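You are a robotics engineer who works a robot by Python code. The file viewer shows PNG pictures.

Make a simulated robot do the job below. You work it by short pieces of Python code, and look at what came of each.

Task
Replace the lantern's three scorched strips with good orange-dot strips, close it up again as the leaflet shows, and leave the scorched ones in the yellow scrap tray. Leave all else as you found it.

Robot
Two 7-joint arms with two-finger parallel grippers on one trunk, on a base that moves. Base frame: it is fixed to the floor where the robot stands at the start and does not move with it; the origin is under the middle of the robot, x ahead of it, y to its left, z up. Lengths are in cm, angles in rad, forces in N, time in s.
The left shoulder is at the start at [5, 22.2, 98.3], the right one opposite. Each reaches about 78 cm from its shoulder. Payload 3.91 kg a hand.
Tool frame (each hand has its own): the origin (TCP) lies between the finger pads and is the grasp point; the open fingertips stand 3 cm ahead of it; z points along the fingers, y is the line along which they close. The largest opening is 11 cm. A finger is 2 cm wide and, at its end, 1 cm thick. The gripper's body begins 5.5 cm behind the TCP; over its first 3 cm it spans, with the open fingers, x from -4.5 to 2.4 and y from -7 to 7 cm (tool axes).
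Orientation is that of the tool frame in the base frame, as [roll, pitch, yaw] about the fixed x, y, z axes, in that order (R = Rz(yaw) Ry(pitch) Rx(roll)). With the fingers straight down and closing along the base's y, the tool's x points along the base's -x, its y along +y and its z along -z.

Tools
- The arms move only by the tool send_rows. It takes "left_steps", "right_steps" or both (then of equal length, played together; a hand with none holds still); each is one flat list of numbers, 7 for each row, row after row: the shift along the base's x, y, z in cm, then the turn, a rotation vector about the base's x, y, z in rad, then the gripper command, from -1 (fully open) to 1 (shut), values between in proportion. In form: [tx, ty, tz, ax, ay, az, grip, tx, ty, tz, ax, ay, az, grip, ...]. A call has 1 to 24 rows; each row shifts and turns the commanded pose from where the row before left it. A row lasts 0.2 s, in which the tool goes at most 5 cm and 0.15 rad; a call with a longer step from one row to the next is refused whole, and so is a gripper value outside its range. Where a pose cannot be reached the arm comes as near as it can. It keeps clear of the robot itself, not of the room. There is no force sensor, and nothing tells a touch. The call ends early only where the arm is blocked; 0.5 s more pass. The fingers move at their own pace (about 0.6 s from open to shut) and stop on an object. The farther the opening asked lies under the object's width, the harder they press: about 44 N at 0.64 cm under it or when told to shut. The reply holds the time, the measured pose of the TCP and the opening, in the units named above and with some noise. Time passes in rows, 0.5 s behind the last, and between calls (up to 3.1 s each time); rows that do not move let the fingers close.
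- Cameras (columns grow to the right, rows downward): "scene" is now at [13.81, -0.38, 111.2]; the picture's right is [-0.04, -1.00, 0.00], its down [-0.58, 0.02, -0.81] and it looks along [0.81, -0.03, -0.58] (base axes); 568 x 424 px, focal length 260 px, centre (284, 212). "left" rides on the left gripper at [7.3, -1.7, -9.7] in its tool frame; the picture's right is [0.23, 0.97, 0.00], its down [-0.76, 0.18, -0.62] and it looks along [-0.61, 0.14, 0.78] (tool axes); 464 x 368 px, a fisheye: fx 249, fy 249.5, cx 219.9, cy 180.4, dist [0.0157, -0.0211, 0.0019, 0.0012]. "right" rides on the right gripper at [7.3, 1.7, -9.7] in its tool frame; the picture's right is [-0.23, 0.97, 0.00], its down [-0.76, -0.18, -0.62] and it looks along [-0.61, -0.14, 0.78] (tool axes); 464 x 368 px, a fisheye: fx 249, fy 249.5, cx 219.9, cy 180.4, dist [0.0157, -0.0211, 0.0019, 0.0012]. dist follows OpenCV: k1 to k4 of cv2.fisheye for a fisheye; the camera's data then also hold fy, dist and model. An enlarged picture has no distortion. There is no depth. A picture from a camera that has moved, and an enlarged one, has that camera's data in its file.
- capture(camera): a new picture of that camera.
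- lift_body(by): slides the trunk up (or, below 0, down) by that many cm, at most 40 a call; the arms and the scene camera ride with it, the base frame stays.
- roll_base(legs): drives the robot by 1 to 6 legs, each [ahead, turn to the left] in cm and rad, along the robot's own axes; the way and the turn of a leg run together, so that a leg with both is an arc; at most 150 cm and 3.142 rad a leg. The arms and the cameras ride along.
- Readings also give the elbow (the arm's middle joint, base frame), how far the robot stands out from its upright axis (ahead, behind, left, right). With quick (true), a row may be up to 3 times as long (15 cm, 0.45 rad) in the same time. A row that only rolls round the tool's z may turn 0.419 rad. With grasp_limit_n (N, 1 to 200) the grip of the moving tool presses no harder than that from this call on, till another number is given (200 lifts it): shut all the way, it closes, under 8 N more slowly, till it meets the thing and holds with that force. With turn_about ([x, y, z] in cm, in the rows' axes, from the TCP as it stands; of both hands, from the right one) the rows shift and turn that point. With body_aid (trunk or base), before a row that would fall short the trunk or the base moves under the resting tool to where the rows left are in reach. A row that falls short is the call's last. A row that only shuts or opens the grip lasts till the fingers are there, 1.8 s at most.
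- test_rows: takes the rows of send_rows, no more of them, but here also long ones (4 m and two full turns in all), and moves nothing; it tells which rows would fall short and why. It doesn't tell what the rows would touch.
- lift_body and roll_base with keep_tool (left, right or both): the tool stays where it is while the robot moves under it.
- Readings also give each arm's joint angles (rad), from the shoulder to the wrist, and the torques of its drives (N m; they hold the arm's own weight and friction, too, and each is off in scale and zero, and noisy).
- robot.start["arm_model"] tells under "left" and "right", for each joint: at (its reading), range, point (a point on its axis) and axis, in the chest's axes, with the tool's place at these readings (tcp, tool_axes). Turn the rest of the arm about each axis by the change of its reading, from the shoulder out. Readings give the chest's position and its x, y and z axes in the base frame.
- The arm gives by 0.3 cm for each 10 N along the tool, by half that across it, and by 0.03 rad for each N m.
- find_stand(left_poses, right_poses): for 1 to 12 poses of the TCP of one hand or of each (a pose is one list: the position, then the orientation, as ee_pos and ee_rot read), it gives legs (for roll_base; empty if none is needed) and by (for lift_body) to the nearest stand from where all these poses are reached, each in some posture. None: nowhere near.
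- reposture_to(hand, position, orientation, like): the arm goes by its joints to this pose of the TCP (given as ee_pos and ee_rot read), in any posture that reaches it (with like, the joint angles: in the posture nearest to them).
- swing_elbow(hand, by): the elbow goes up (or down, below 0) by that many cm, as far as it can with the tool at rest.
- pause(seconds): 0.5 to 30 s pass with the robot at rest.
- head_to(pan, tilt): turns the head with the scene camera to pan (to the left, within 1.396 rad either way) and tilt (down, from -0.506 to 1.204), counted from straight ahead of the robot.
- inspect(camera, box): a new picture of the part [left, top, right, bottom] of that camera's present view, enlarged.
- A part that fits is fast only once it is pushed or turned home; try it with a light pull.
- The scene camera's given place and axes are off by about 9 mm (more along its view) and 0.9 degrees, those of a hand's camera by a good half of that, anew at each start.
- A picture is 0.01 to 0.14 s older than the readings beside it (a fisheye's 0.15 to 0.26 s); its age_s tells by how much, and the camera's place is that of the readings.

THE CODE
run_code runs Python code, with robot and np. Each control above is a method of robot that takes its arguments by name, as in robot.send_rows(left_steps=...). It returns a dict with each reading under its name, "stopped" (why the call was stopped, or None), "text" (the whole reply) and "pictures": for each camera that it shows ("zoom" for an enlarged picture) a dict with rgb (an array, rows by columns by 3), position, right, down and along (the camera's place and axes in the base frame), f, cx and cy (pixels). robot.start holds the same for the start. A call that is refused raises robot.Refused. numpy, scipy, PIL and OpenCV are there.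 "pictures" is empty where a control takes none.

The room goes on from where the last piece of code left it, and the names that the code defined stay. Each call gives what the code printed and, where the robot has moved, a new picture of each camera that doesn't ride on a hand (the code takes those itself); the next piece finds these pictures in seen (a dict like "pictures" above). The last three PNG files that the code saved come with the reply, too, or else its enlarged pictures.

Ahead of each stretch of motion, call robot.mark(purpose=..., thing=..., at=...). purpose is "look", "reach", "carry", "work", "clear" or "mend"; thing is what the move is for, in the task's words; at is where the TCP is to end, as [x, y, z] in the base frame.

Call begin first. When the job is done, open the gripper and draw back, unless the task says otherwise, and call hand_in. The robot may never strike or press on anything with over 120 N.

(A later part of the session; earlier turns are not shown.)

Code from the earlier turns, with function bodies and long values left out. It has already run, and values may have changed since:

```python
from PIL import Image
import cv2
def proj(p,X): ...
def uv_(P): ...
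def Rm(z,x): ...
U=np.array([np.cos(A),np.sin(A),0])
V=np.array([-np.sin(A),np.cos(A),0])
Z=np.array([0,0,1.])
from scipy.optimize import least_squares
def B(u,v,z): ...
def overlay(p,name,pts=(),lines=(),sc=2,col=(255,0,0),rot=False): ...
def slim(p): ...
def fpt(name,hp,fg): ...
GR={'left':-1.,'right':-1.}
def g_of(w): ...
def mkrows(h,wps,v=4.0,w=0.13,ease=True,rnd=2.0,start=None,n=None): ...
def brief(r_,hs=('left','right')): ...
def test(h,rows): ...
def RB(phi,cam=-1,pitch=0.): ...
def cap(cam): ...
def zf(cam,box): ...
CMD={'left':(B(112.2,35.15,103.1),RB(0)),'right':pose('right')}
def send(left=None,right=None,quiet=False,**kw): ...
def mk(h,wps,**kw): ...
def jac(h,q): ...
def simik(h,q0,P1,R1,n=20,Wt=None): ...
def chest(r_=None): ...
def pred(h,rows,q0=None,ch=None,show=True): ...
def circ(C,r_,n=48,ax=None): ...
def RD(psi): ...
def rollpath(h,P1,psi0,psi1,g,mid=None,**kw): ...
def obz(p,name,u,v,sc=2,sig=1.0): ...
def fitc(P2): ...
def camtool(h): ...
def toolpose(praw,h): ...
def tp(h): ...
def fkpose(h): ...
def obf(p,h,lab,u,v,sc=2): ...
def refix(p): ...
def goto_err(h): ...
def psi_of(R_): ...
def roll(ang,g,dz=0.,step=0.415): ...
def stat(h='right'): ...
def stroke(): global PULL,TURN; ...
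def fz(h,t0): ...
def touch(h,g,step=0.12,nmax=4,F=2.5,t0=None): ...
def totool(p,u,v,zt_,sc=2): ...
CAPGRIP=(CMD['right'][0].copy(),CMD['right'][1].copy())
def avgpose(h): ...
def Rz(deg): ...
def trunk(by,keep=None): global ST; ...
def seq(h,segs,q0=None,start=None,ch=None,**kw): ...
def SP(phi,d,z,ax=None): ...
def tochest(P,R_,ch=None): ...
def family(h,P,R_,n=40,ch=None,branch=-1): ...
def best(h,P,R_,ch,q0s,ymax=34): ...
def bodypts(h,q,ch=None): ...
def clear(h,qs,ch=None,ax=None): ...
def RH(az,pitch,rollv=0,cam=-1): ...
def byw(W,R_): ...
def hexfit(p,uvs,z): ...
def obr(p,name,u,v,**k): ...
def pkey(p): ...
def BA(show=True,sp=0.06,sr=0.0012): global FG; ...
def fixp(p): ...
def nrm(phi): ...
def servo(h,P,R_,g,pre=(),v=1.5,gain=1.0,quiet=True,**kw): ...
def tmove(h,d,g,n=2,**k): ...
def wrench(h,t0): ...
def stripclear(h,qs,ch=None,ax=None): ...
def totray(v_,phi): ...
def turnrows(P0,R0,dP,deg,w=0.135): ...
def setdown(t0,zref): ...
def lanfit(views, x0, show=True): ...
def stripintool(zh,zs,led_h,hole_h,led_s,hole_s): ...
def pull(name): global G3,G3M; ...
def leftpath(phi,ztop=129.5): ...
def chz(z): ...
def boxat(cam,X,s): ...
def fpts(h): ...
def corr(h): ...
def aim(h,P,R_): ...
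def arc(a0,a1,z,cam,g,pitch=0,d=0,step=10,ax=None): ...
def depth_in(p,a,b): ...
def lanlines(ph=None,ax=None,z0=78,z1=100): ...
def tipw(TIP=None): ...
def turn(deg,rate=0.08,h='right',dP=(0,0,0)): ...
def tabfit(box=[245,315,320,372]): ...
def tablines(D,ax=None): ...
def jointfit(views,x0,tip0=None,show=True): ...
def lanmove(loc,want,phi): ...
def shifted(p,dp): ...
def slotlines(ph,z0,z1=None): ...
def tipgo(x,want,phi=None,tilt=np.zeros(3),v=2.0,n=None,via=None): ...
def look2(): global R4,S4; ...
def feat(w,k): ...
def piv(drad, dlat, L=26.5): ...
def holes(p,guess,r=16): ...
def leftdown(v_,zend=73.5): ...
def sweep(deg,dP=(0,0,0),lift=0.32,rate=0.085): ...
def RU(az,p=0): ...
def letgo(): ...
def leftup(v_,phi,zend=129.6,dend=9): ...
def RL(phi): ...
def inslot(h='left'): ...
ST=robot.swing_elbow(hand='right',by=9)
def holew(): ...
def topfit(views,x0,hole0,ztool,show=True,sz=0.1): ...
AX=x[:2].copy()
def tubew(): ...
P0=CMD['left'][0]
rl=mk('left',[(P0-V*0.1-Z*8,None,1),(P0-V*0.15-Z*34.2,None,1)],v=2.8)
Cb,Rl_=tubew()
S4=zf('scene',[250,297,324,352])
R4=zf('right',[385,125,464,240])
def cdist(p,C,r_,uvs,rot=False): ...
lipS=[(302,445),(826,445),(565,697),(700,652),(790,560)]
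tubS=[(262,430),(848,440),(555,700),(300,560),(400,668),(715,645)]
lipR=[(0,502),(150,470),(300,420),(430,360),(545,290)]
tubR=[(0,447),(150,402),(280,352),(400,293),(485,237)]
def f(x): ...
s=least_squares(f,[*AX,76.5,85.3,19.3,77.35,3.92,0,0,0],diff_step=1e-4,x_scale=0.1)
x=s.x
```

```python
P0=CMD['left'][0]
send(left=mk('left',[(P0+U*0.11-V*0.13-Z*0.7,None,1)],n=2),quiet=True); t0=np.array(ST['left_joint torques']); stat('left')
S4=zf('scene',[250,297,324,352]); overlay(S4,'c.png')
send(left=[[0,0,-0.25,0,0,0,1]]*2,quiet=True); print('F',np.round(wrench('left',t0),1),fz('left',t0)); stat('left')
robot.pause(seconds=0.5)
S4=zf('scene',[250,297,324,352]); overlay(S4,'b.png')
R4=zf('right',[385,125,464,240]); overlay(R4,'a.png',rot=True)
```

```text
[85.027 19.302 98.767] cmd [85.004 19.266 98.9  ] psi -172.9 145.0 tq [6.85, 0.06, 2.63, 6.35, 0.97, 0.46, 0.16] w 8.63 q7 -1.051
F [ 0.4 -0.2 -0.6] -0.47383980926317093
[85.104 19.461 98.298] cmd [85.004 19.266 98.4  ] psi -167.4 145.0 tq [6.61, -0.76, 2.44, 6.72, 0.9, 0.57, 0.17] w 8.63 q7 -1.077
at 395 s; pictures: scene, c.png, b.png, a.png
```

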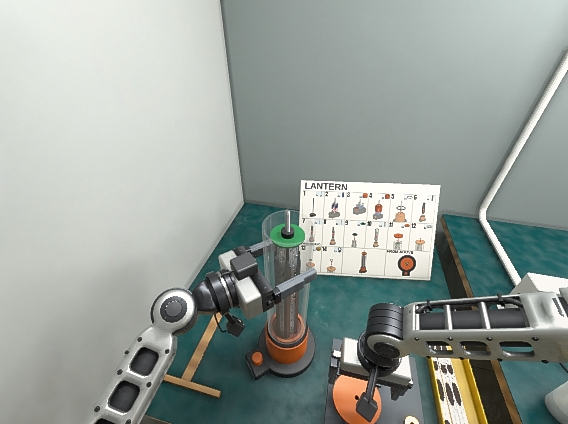

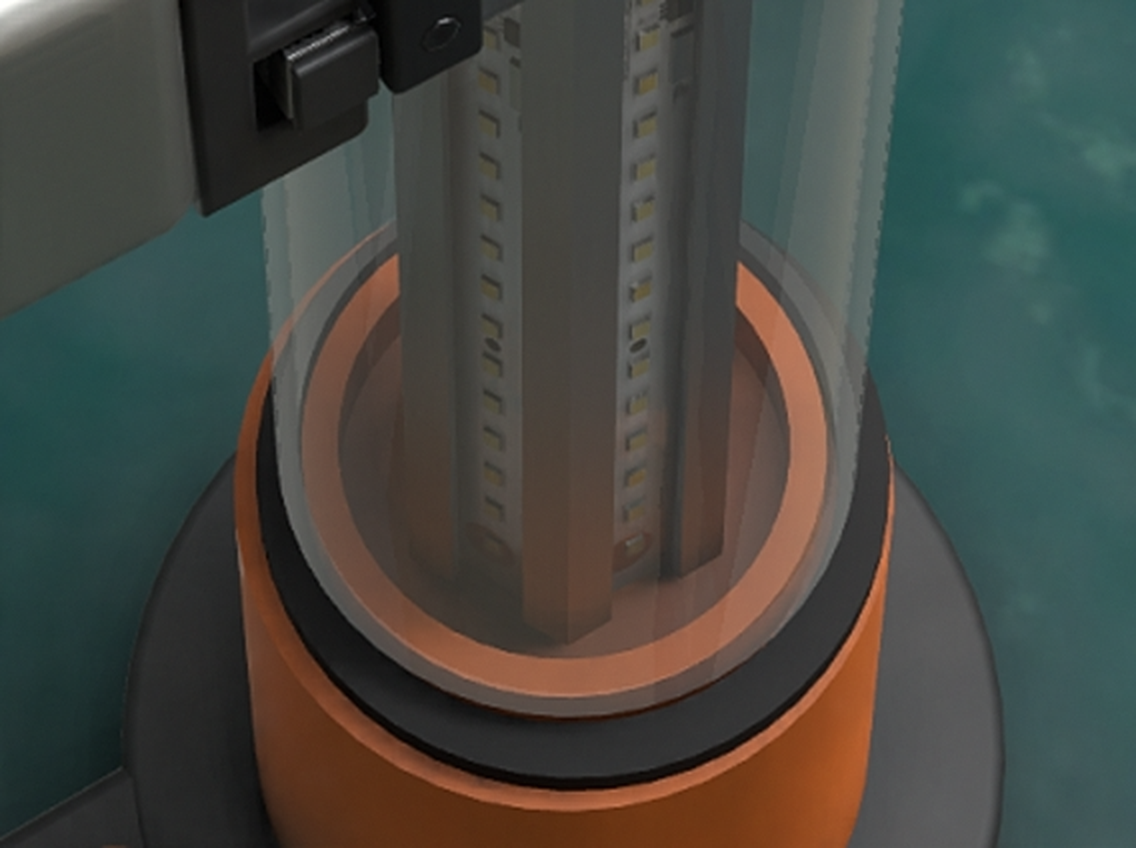

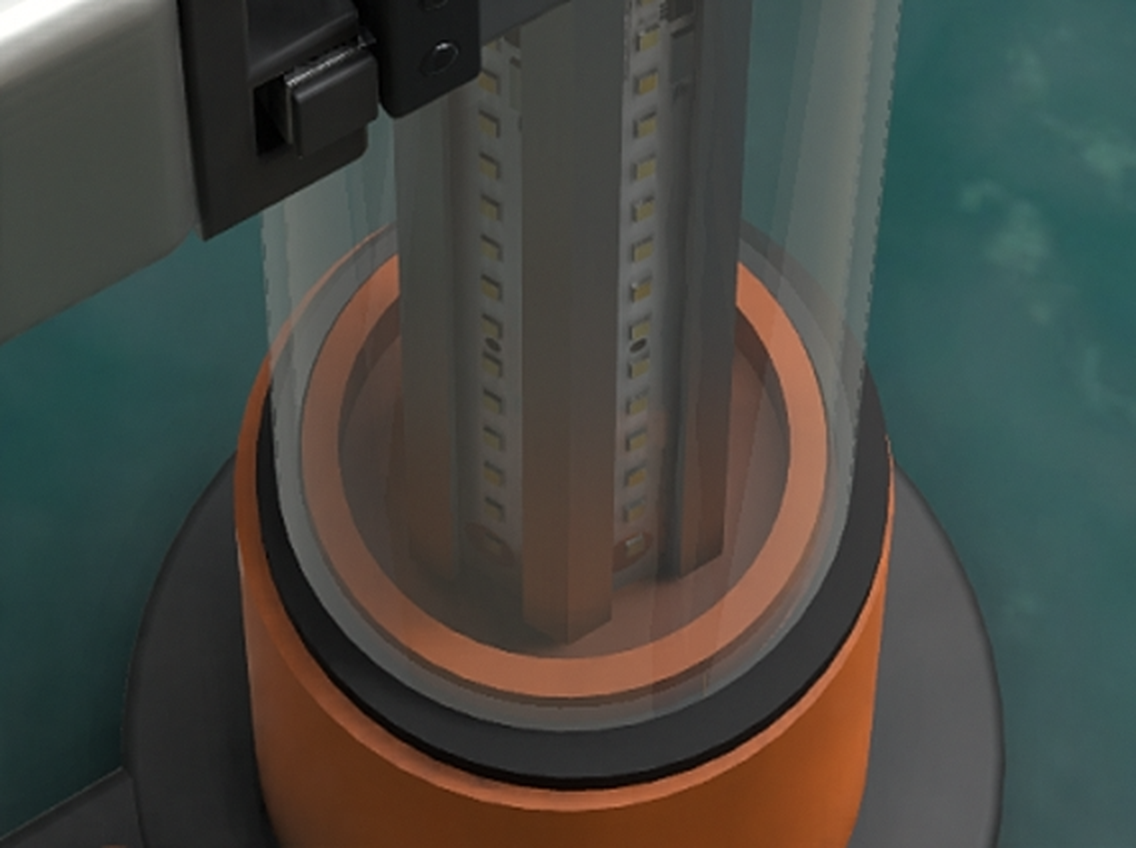

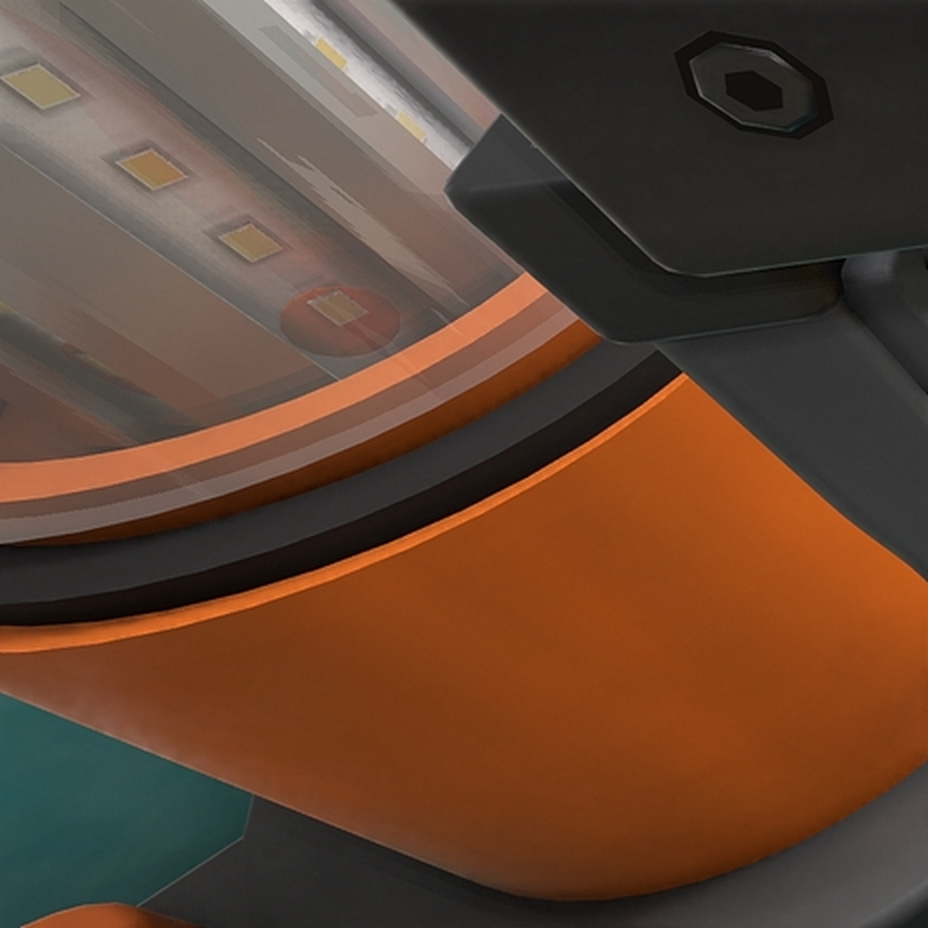

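```python
send(left=[[0,0,-0.3,0,0,0,1]],quiet=True); print('F',fz('left',t0))
touch('left',1,step=0.15,nmax=4,F=5,t0=t0)
S4=zf('scene',[250,297,324,352]); overlay(S4,'c.png')
robot.mark(purpose='clear',thing='clear tube',at=list(CMD['left'][0]+Z*0.15))
send(left=[[0,0,0.15,0,0,0,g_of(9.2)],[0,0,0,0,0,0,-1]],quiet=True)
CAPC=B(77.7,2,68)
R4=zf('right',boxat('right',CAPC,170)); overlay(R4,'a.png',[CAPC],rot=True)
S5=zf('scene',[320,360,400,424]); overlay(S5,'b.png',[CAPC])
print(uv_(CAPGRIP[0]))
```

```text
F -0.4537255429949308
z 97.86 cmd 97.95 F -0.3
z 97.85 cmd 97.8 F 2.9
z 97.79 cmd 97.65 F 6.5
[ 84.42  19.08 108.45]
at 398 s; pictures: scene, c.png, a.png, b.png
```

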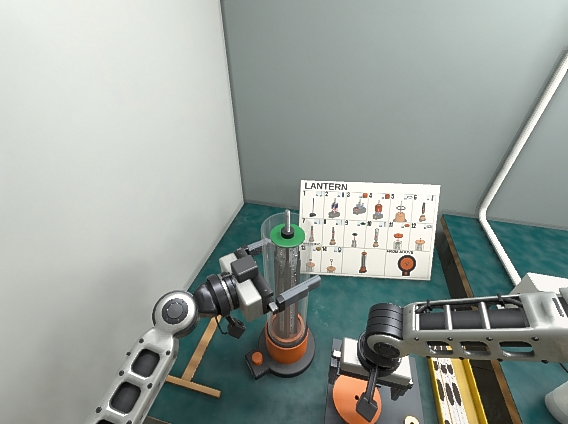

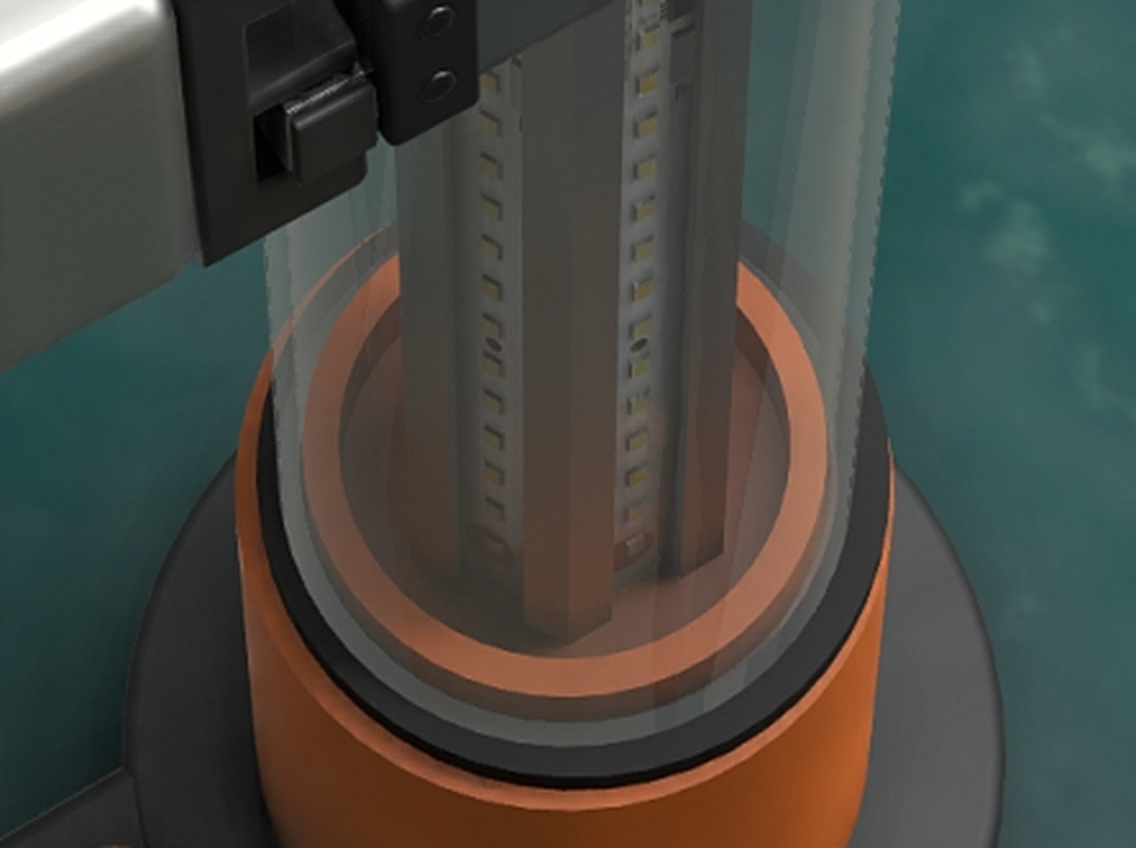

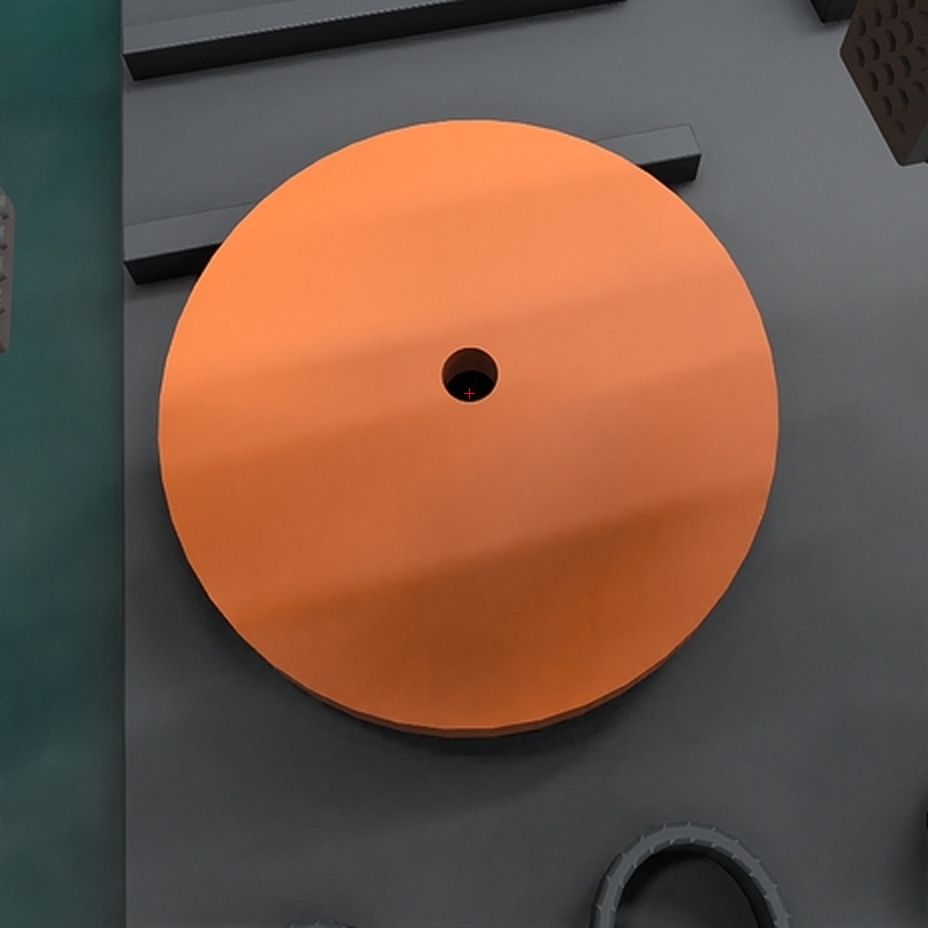

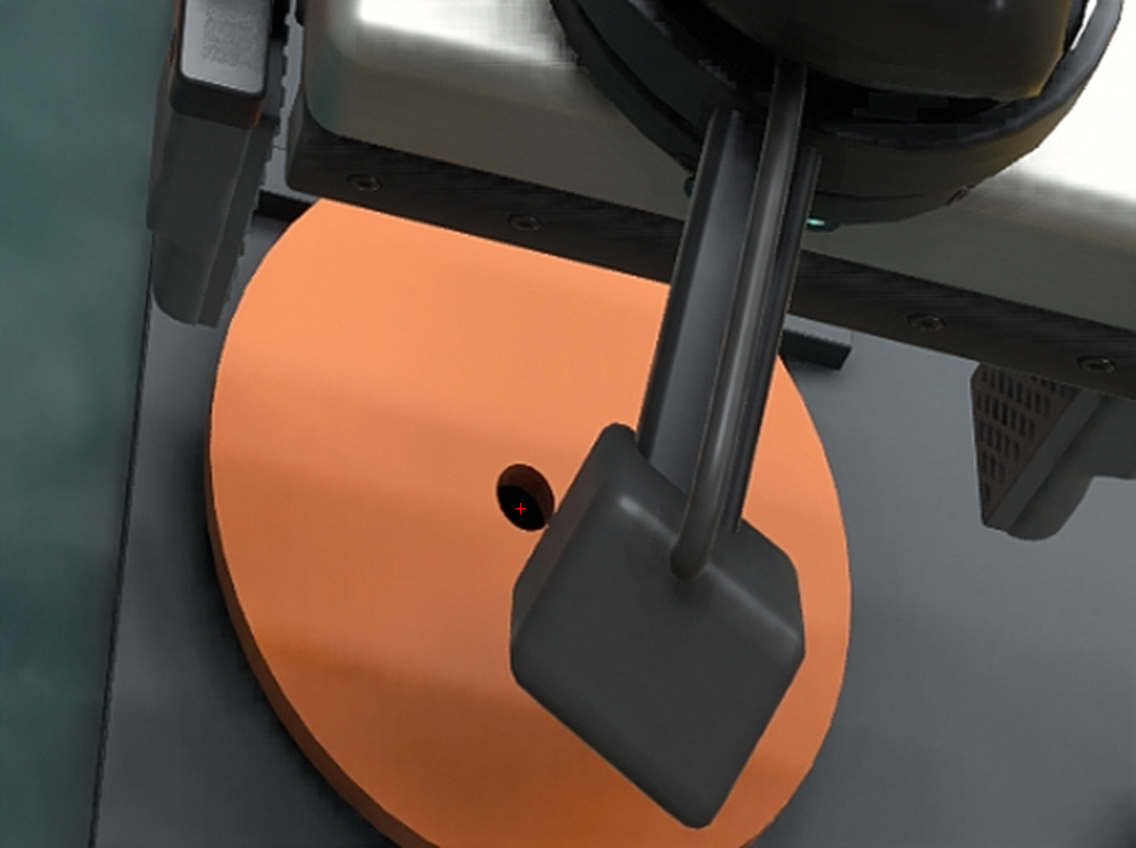

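```python
def orange_edge(p,rot,size):
    im=Image.fromarray(np.asarray(p['rgb']).astype(np.uint8)).resize(size,Image.LANCZOS); im=np.array(im.rotate(180) if rot else im).astype(float)
    m=((im[...,0]-im[...,2])>55).astype(np.uint8); cs,_=cv2.findContours(m,cv2.RETR_EXTERNAL,cv2.CHAIN_APPROX_NONE); return max(cs,key=len)[:,0,:].astype(float)+0.5
eR=orange_edge(R4,True,(928,928)); eR=[a for a in eR[::40] if a[1]<560]+[(470,728),(370,714),(570,712)]
eS=[(211,450),(250,283),(300,215),(850,590),(830,460),(800,800),(235,590),(300,730)]
def circ3(C,n_,r_,N=720):
    a=np.cross(n_,V); a/=np.linalg.norm(a); b=np.cross(n_,a); t=np.linspace(0,2*np.pi,N,endpoint=False); return C+r_*(np.cos(t)[:,None]*a+np.sin(t)[:,None]*b)
def cd3(p,C,n_,r_,uvs,rot):
    q=proj(p,circ3(C,n_,r_))*2; out=[]
    for a in uvs:
        a=np.array((928-a[0],928-a[1]) if rot else a,float); k=np.argmin(np.linalg.norm(q-a,axis=1)); t=q[(k+1)%720]-q[k-1]; t/=np.linalg.norm(t); out.append((a-q[k])@[t[1],-t[0]])
    return np.array(out)/2/p['f']*np.linalg.norm(C-p['position'])
def f(x):
    C=B(*x[:3]); n_=Z+U*x[3]+V*x[4]; n_/=np.linalg.norm(n_); Rs=shifted(R4,x[6:9])
    h1=(proj(Rs,C)*2-(928-470,928-375))/2/R4['f']*18; h2=(proj(S5,C)*2-(525,497))/2/S5['f']*68
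    return np.r_[cd3(Rs,C,n_,x[5],eR,True)/.02,cd3(S5,C,n_,x[5],eS,False)/.06,h1/.01,h2/.04,x[6:9]/.15]
s=least_squares(f,[77.8,2,68.2,0,0,4.9,0,0,0],diff_step=None,x_scale=0.1); x=s.x; print(np.round(x,3),np.abs(s.fun).max())
Pm,Rm_=corr('right'); print('in tool',Rm_.T@(B(*x[:3])-x[6:9]-Pm),uv_(Pm))
CAPFIT=x.copy()
```

```text
[77.673  1.98  68.491 -0.029 -0.003  5.047 -0.136 -0.005 -0.044] 1.4593579427657055
in tool [0.199 0.084 8.369] [77.969  1.857 76.904]
at 398 s; pictures: none, as the robot has not moved
```

```python
n_=Z+U*x[3]+V*x[4]; n_/=np.linalg.norm(n_)
Rc=Rm(-n_,-(U-n_*(U@n_))/np.linalg.norm(U-n_*(U@n_)))
Cc=B(*x[:3])-0.5*x[6:9]
Pg,Rg=aim('right',Cc+n_*1.78,Rc); print(uv_(Pg))
robot.mark(purpose='reach',thing='orange cap',at=list(Pg))
send(right=mk('right',[(Pg+n_*2.5,Rg,-1),(Pg,Rg,-1)],v=2.2))
robot.pause(seconds=0.5)
RC=cap('right'); overlay(RC,'a.png',rot=True)
```

```text
[77.419  2.308 70.388]
t 399.1 stopped None
 right uvz [77.493  2.019 70.21 ] z-axis [ 0.025  0.007 -1.   ] x-axis [-1.     0.004 -0.025] w 10.96 q [ 1.17  0.25 -2.15  1.38  1.19 -0.86  1.4 ] tq [ 7.37 -1.26  5.75  2.25 -0.02  0.15 -0.02] elbow [ 71.  -18.7 108.5]
  meas-cmd right [ 0.074 -0.289 -0.178] [ 7.271 -0.597  6.475]
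at 400 s; pictures: scene, a.png
```

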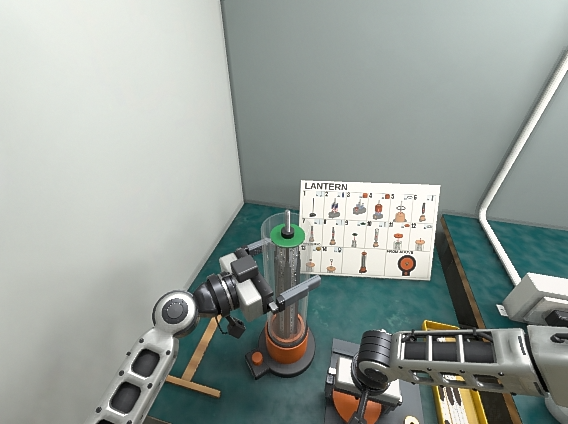

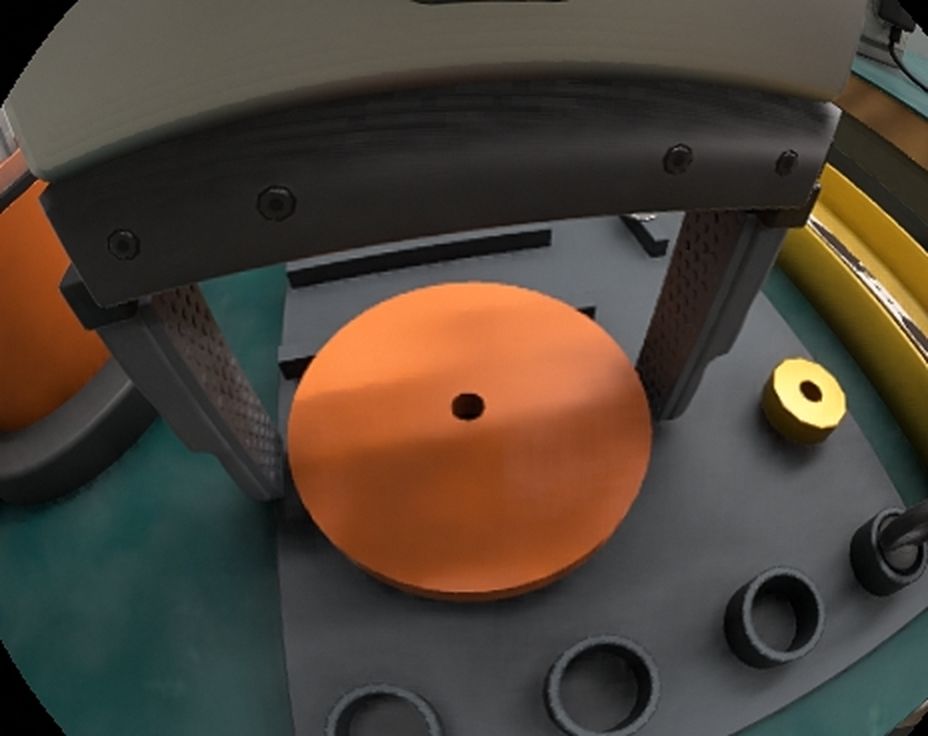

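```python
send(right=[[0,0,0,0,0,0,1]],grasp_limit_n=30,quiet=True); print(ST['right_grip_width'])
CH0=zf('right',[130,60,330,260])
P0=CMD['right'][0]
w8=[(P0+Z*4,None,1),(B(78.5,3,104),RD(180),1),(B(81.5,10,117.3),None,1),(B(AX[0]-0.15,AX[1]+0.25,117.4),None,1)]
rr=mk('right',w8,v=4,w=0.12); o=pred('right',rr); tr_=test('right',rr); print(tr_)
if tr_.startswith('every') and 9.3<ST['right_grip_width']<10:
    robot.mark(purpose='carry',thing='orange cap onto the lantern',at=list(B(*AX,108.6)))
    send(right=rr)
```

```text
9.58
right rows 16: q end [ 1.97 -0.18 -1.64  0.92  1.97 -1.69  1.11] margin 0.22 (j2) maxdq 0.23 elbow v -24.9..-5.8 z>=109.6 end [ 71.2  -5.8 131.8] wrist v<=19.1 err 0.00
every row is in reach
t 404.6 stopped None
 right uvz [ 85.252  19.35  117.13 ] z-axis [-0.002  0.002 -1.   ] x-axis [-1.    -0.009  0.002] w 9.58 q [ 1.96 -0.19 -1.63  0.92  1.97 -1.69  1.11] tq [ 8.63  2.8   6.58 -1.21  0.    0.13 -0.07] elbow [ 71.1  -5.5 132.2]
  meas-cmd right [ 0.083 -0.172 -0.27 ] [1.584 2.007 8.591]
at 405 s; pictures: scene, 1039_zoom.png
```

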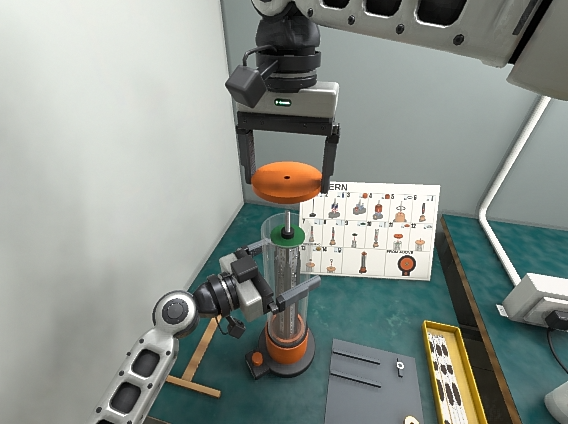

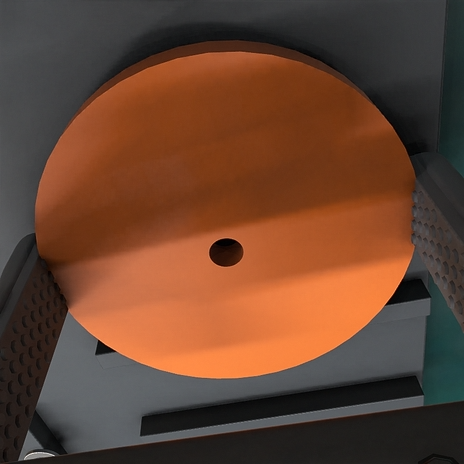

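```python
HT=np.array([0,0,1.75])
R4=zf('right',[125,20,345,260]); overlay(R4,'a.png',[holew()],rot=True)
S4=zf('scene',[230,145,350,265]); overlay(S4,'b.png',[B(*AX,109.47),holew()])
```

```text
at 405 s; pictures: a.png, b.png
```

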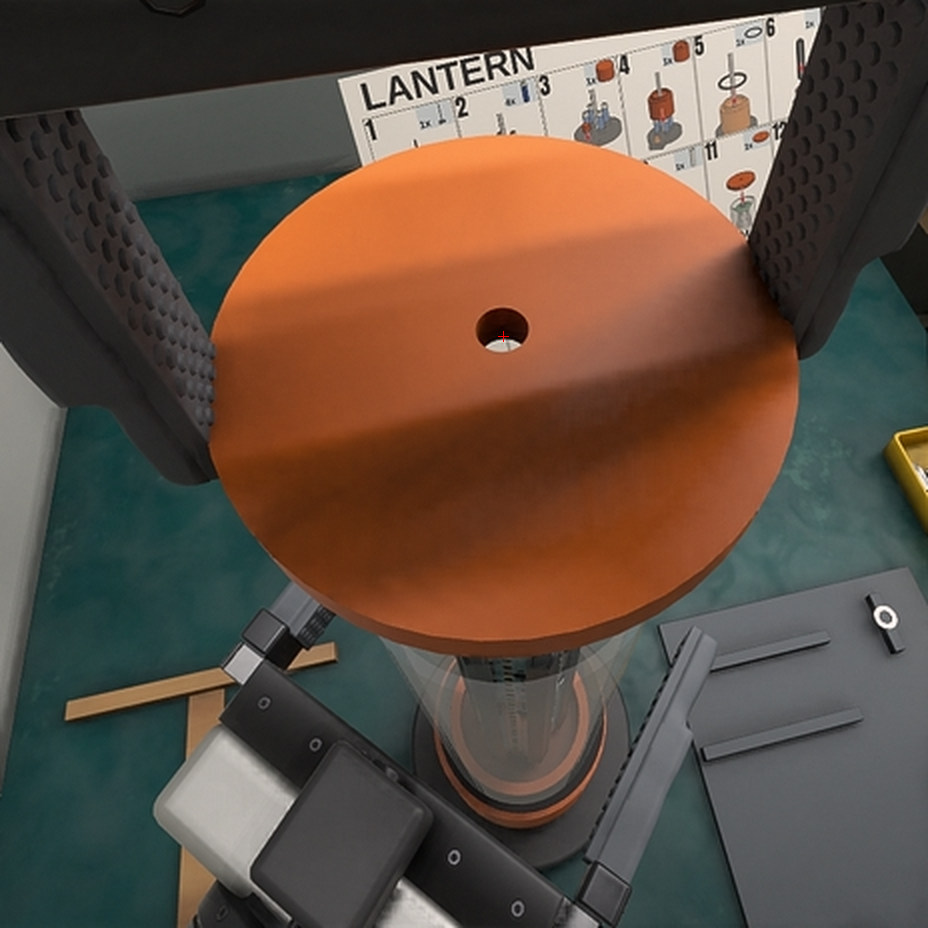

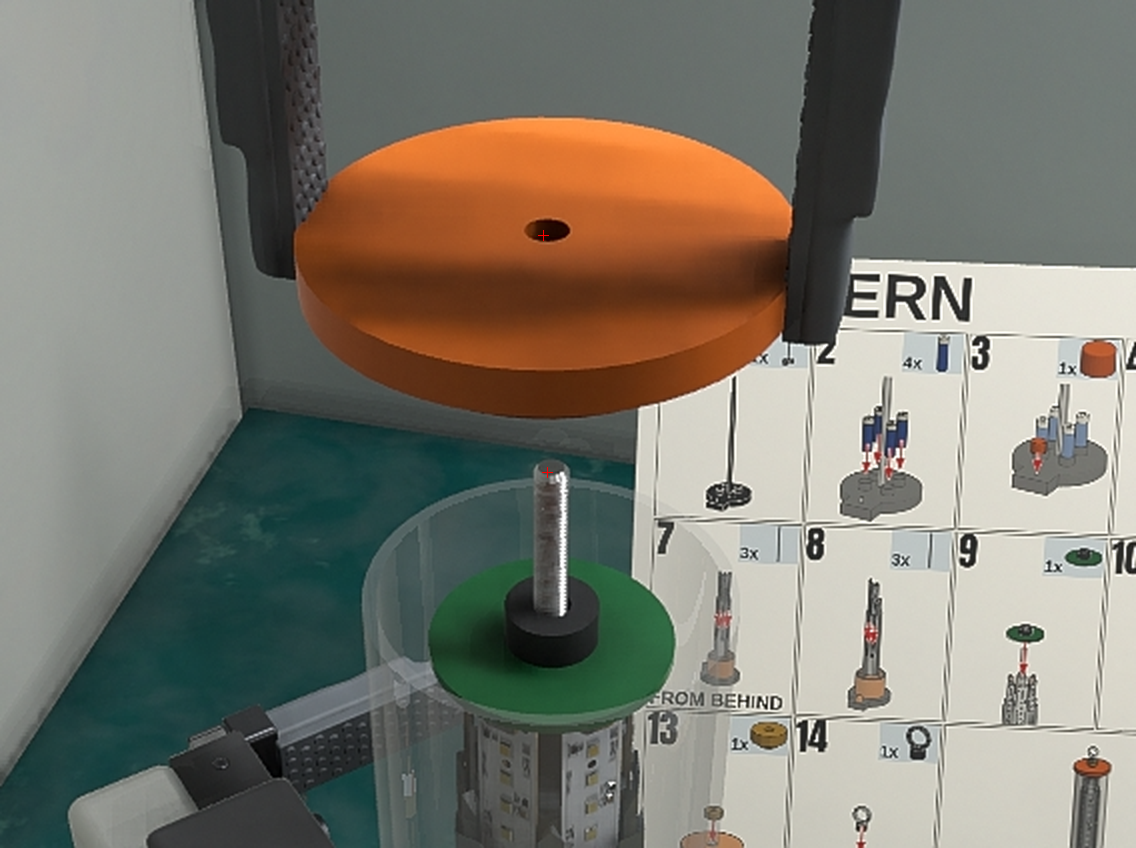

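```python
LC=cap('left'); overlay(LC,'c.png',[B(*AX,109.47),holew()],rot=True)
eR=[(500,135),(300,200),(700,197),(230,290),(798,390),(770,490),(213,470),(270,560),(400,628),(500,640),(620,616),(720,555)]
eR_all=orange_edge(R4,True,(928,928)); eR=[a for a in eR_all[::25] if a[1]<290 and 230<a[0]<740]+[(798,390),(400,628),(500,640),(620,616)]
eS_all=orange_edge(S4,False,(1136,848)); eS=[a for a in eS_all[::25] if a[1]<190]+[(295,248),(548,371),(400,343),(700,343)]
def capfit(views,x0,rodpx,hpx):
    def f(x):
        C=B(*x[:3]); n_=Z+U*x[3]+V*x[4]; n_/=np.linalg.norm(n_); Rs=shifted(R4,x[6:9]); Ss=shifted(S4,x[9:12])
        h1=(proj(Rs,C)*2-(928-hpx[0][0],928-hpx[0][1]))/2/R4['f']*13; h2=(proj(Ss,C)*2-hpx[1])/2/S4['f']*36
        r=[cd3(Rs,C,n_,x[5],views[0],True)/.02,cd3(Ss,C,n_,x[5],views[1],False)/.03,h1/.01,h2/.02,x[6:9]/.12,x[9:12]/.05,[(x[5]-5.0)/.05],(x[12:14]-AX)/.08,[(x[14]-109.5)/.06]]
        if rodpx: r.append((proj(Ss,B(*x[12:15]))*2-rodpx)/2/S4['f']*39/.02)
        return np.concatenate(r)
    s=least_squares(f,[*x0,0,0,5.0,0,0,0,0,0,0,*AX,109.5],x_scale=0.1); x=s.x
    cov=np.linalg.inv(s.jac.T@s.jac); G=np.zeros((2,len(x))); G[0,0]=1;G[0,12]=-1;G[1,1]=1;G[1,13]=-1
    print(np.round(x,3),np.abs(s.fun).max(),'hole-rod',x[:3]-x[12:15],'sd',np.sqrt(np.diag(G@cov@G.T))); return x
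x=capfit((eR,eS),uv_(holew()),(551,468),((502.5,329.5),(547,230)))
Pm,Rm_=corr('right'); HT=Rm_.T@(B(*x[:3])-x[6:9]-tp('right')[0]); print('hole in tool',HT,'tool z',uv_(Rm_[:,2]),'hole cmd',uv_(CMD['right'][0]+CMD['right'][1]@HT))
```

```text
[ 84.458  19.156 115.98   -0.032  -0.006   4.692  -0.302  -0.328  -0.061   0.025   0.058  -0.023  85.387  19.258 109.548] 29.537393750852747 hole-rod [-0.928 -0.101  6.432] sd [0.144 0.041]
hole in tool [0.267 0.103 1.198] tool z [-0.004  0.002 -1.   ] hole cmd [ 84.901  19.625 116.202]
at 405 s; pictures: c.png
```

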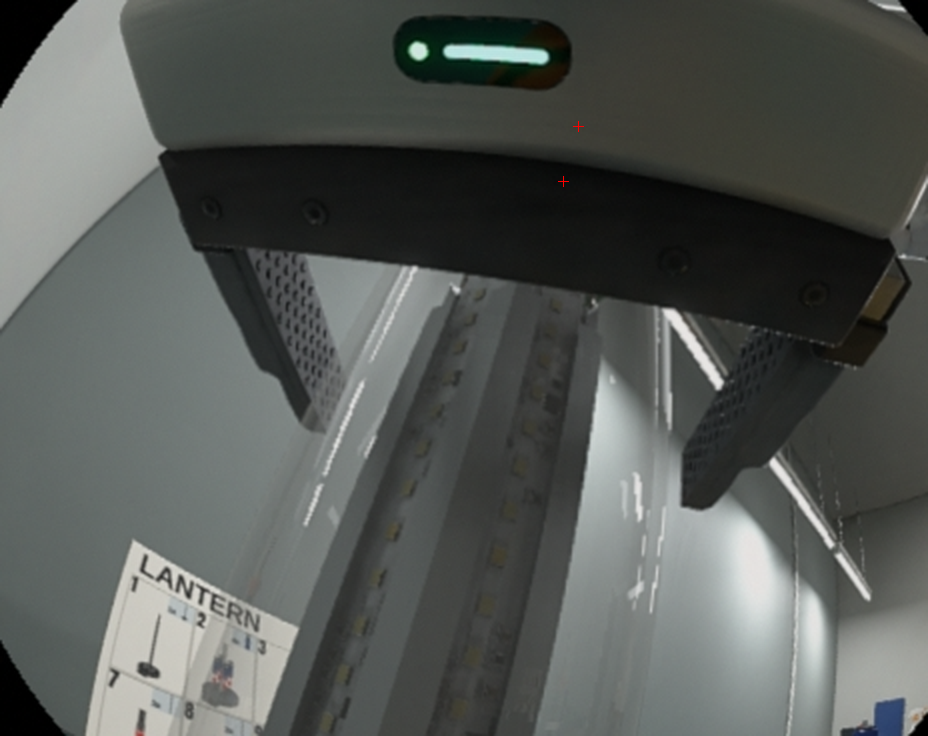

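```python
C0_=holew()+U*0.1
dR_=cd3(R4,C0_,Z,4.97,eR,True); dS_=cd3(S4,C0_,Z,4.97,eS,False); print(np.round(dR_,2),np.round(dS_,2))
eR2=[a for a,d_ in zip(eR,dR_) if abs(d_-np.median(dR_))<0.25]; eS2=[a for a,d_ in zip(eS,dS_) if abs(d_-np.median(dS_))<0.25]
x=capfit((eR2,eS2),uv_(holew()),(551,468),((502.5,329.5),(547,230)))
HT=tp('right')[1].T@(B(*x[:3])-x[6:9]-tp('right')[0]); print('hole in tool',HT,'hole cmd',uv_(CMD['right'][0]+CMD['right'][1]@HT))
```

```text
[0.1  0.11 0.11 0.12 0.13 0.14 0.15 0.16 0.17 0.19 0.21 0.21 0.83 0.47 0.09 0.08 0.09 0.09 0.1  0.1  0.09 0.1  0.1  0.13 0.21 0.2  0.18] [ 0.28  0.29  0.31  0.33  0.34  0.36  0.37  0.38  0.4   0.06  0.13  0.18  0.19  0.21  0.23  0.25  0.27  0.28  0.3   0.21 -0.33 -0.15 -0.32]
[ 85.179  19.3   115.542  -0.005   0.007   4.986   0.017  -0.028  -0.048  -0.025   0.015  -0.013  85.369  19.235 109.531] 0.6323655155993535 hole-rod [-0.19   0.065  6.011] sd [0.145 0.042]
hole in tool [-0.088  0.003  1.647] hole cmd [ 85.256  19.525 115.753]
at 405 s; pictures: none, as the robot has not moved
```

```python
robot.mark(purpose='work',thing='set the orange cap on the tube',at=list(B(*AX,108.6)))
P0=CMD['right'][0]
send(right=mk('right',[(P0+U*0.17-V*0.05-Z*2,None,1),(P0+U*0.17-V*0.05-Z*5.0,None,1)],n=5),quiet=True); stat('right'); t0=np.array(ST['right_joint torques'])
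send(right=[[0,0,-0.35,0,0,0,1]]*2,quiet=True); print('F',np.round(wrench('right',t0),1),fz('right',t0)); stat('right')
robot.pause(seconds=0.5)
R4=zf('right',[200,135,260,195]); overlay(R4,'a.png',rot=True)
S4=zf('scene',[240,180,340,255]); overlay(S4,'b.png',[B(*AX,109.5)])
```

```text
[ 85.419  19.137 112.405] cmd [ 85.338  19.472 112.4  ] psi -179.5 -180.0 tq [9.24, 2.24, 7.29, -0.88, -0.02, 0.07, -0.03] w 9.58 q7 1.152
F [-0.2 -0.1 -0.2] 0.21107756577605963
[ 85.489  19.194 111.619] cmd [ 85.338  19.472 111.7  ] psi -179.5 -180.0 tq [9.18, 2.18, 7.19, -0.88, 0.05, 0.07, 0.02] w 9.58 q7 1.159
at 407 s; pictures: scene, a.png, b.png
```

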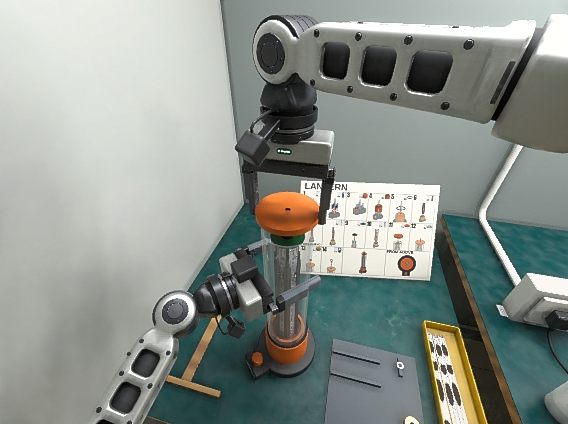

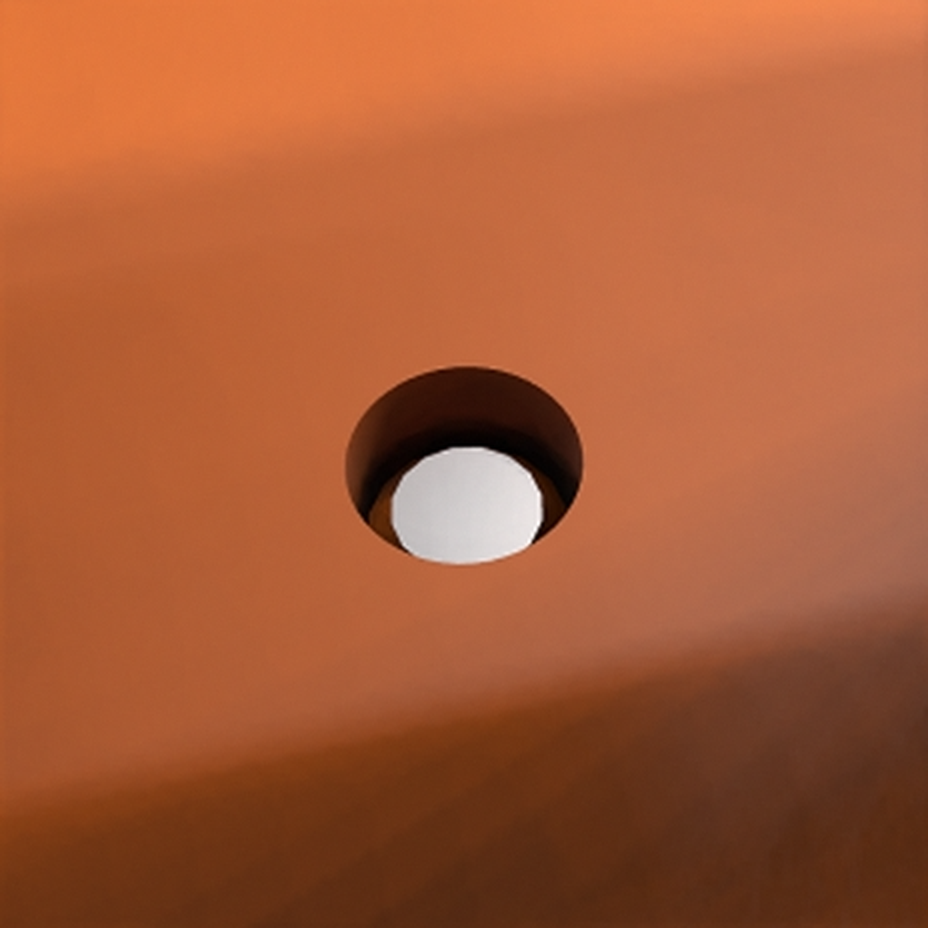

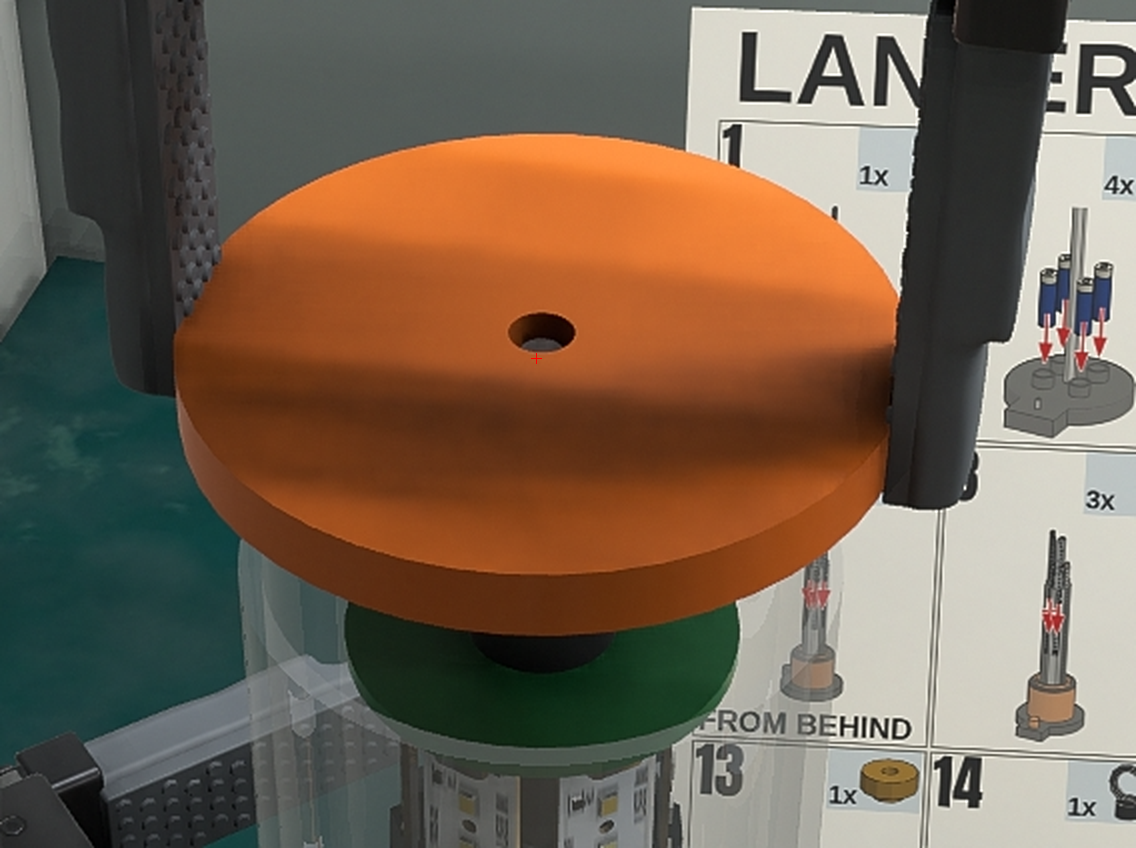

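```python
send(right=mk('right',[(CMD['right'][0]-Z*2.0,None,1)],n=3),quiet=True); print('F',np.round(wrench('right',t0),1)); stat('right')
t1=np.array(ST['right_joint torques'])
touch('right',1,step=0.25,nmax=6,F=5,t0=t1)
robot.pause(seconds=0.5)
S4=zf('scene',[240,190,340,265]); overlay(S4,'b.png',[B(*AX,109.5)])
R4=zf('right',[125,20,345,260]); overlay(R4,'a.png',rot=True)
```

```text
F [-0.7 -0.2 -0. ]
[ 85.397  19.156 109.618] cmd [ 85.338  19.472 109.7  ] psi -179.5 -180.0 tq [9.13, 0.97, 7.43, -1.05, 0.06, 0.02, -0.07] w 9.58 q7 1.171
z 109.28 cmd 109.45 F 0.7
z 109.05 cmd 109.2 F -0.5
z 108.83 cmd 108.95 F -0.1
z 108.67 cmd 108.7 F 1.2
z 108.67 cmd 108.45 F 5.3
at 411 s; pictures: scene, b.png, a.png
```

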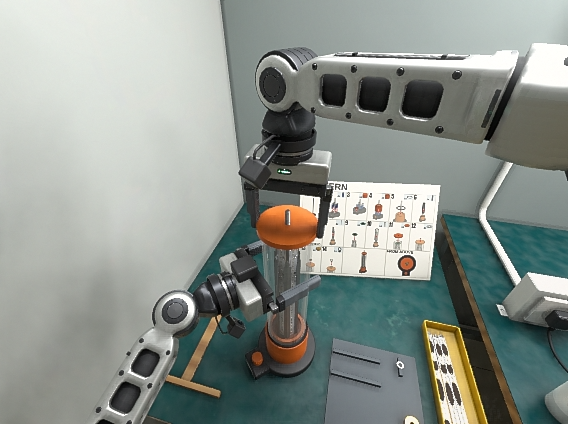

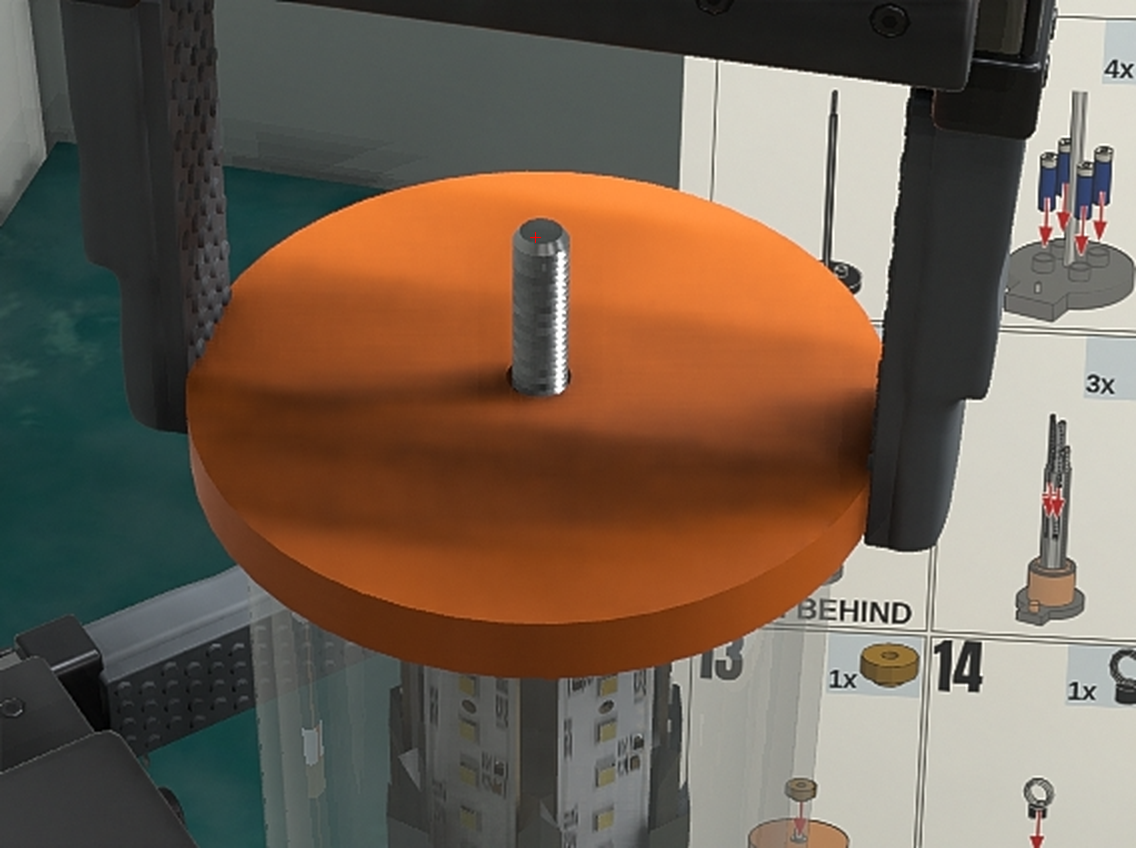

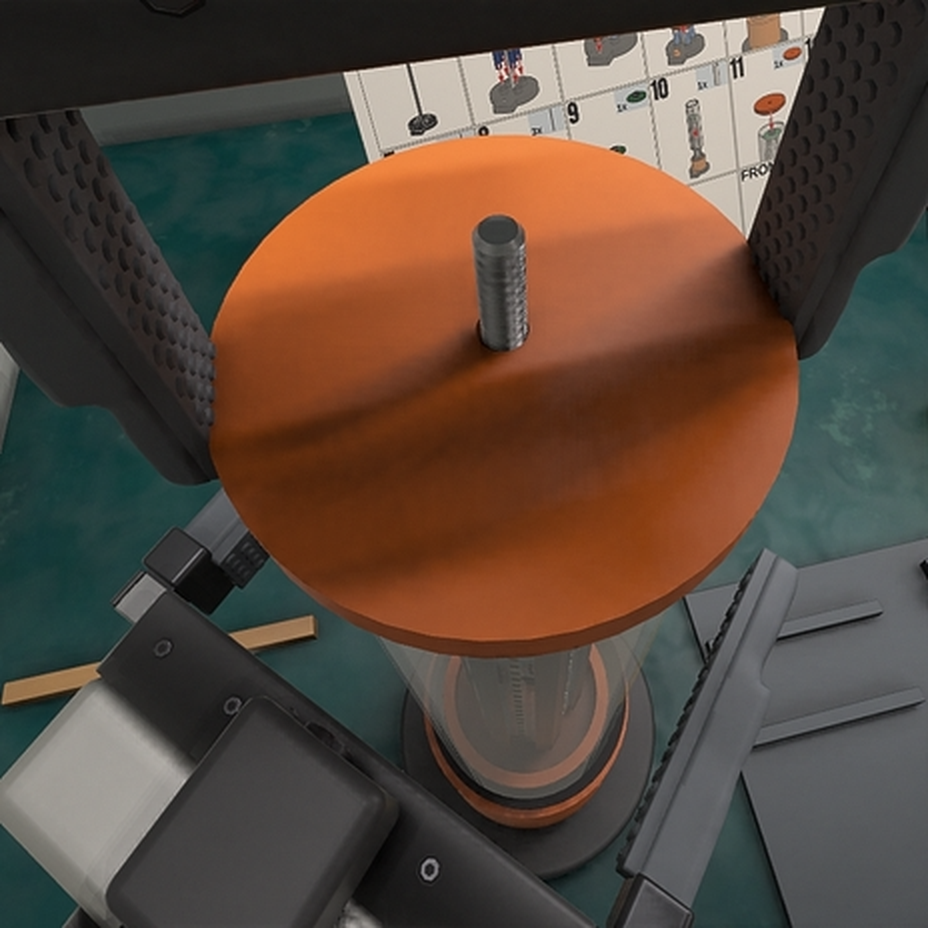

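```python
import inspect as _i
print(CMD, GR)
stat()
```

```text
{'left': (array([80.181, 34.173, 97.8  ]), array([[-0.   ,  0.569,  0.822],
       [ 0.   ,  0.822, -0.569],
       [-1.   , -0.   , -0.   ]])), 'right': (array([ 80.473,  34.435, 108.45 ]), array([[-0.984, -0.179,  0.   ],
       [-0.179,  0.984, -0.   ],
       [-0.   ,  0.   , -1.   ]]))} {'left': -1.0, 'right': 1.0}
[ 85.553  19.281 108.663] cmd [ 85.338  19.472 108.45 ] psi -179.4 -180.0 tq [7.2, 0.85, 5.59, -0.72, 0.02, 0.0, -0.11] w 9.58 q7 1.169
at 411 s; pictures: none, as the robot has not moved
```

```python
s=cap('scene'); 
from PIL import Image
Image.fromarray(s['rgb']).resize((1136,848)).save('a.png')
z=zf('scene',boxat('scene',B(85.4,19.25,104),90)); Image.fromarray(z['rgb']).resize((928,928)).save('b.png')
l=cap('left'); Image.fromarray(l['rgb']).resize((928,736)).save('c.png')
```

```text
at 411 s; pictures: a.png, b.png, c.png
```

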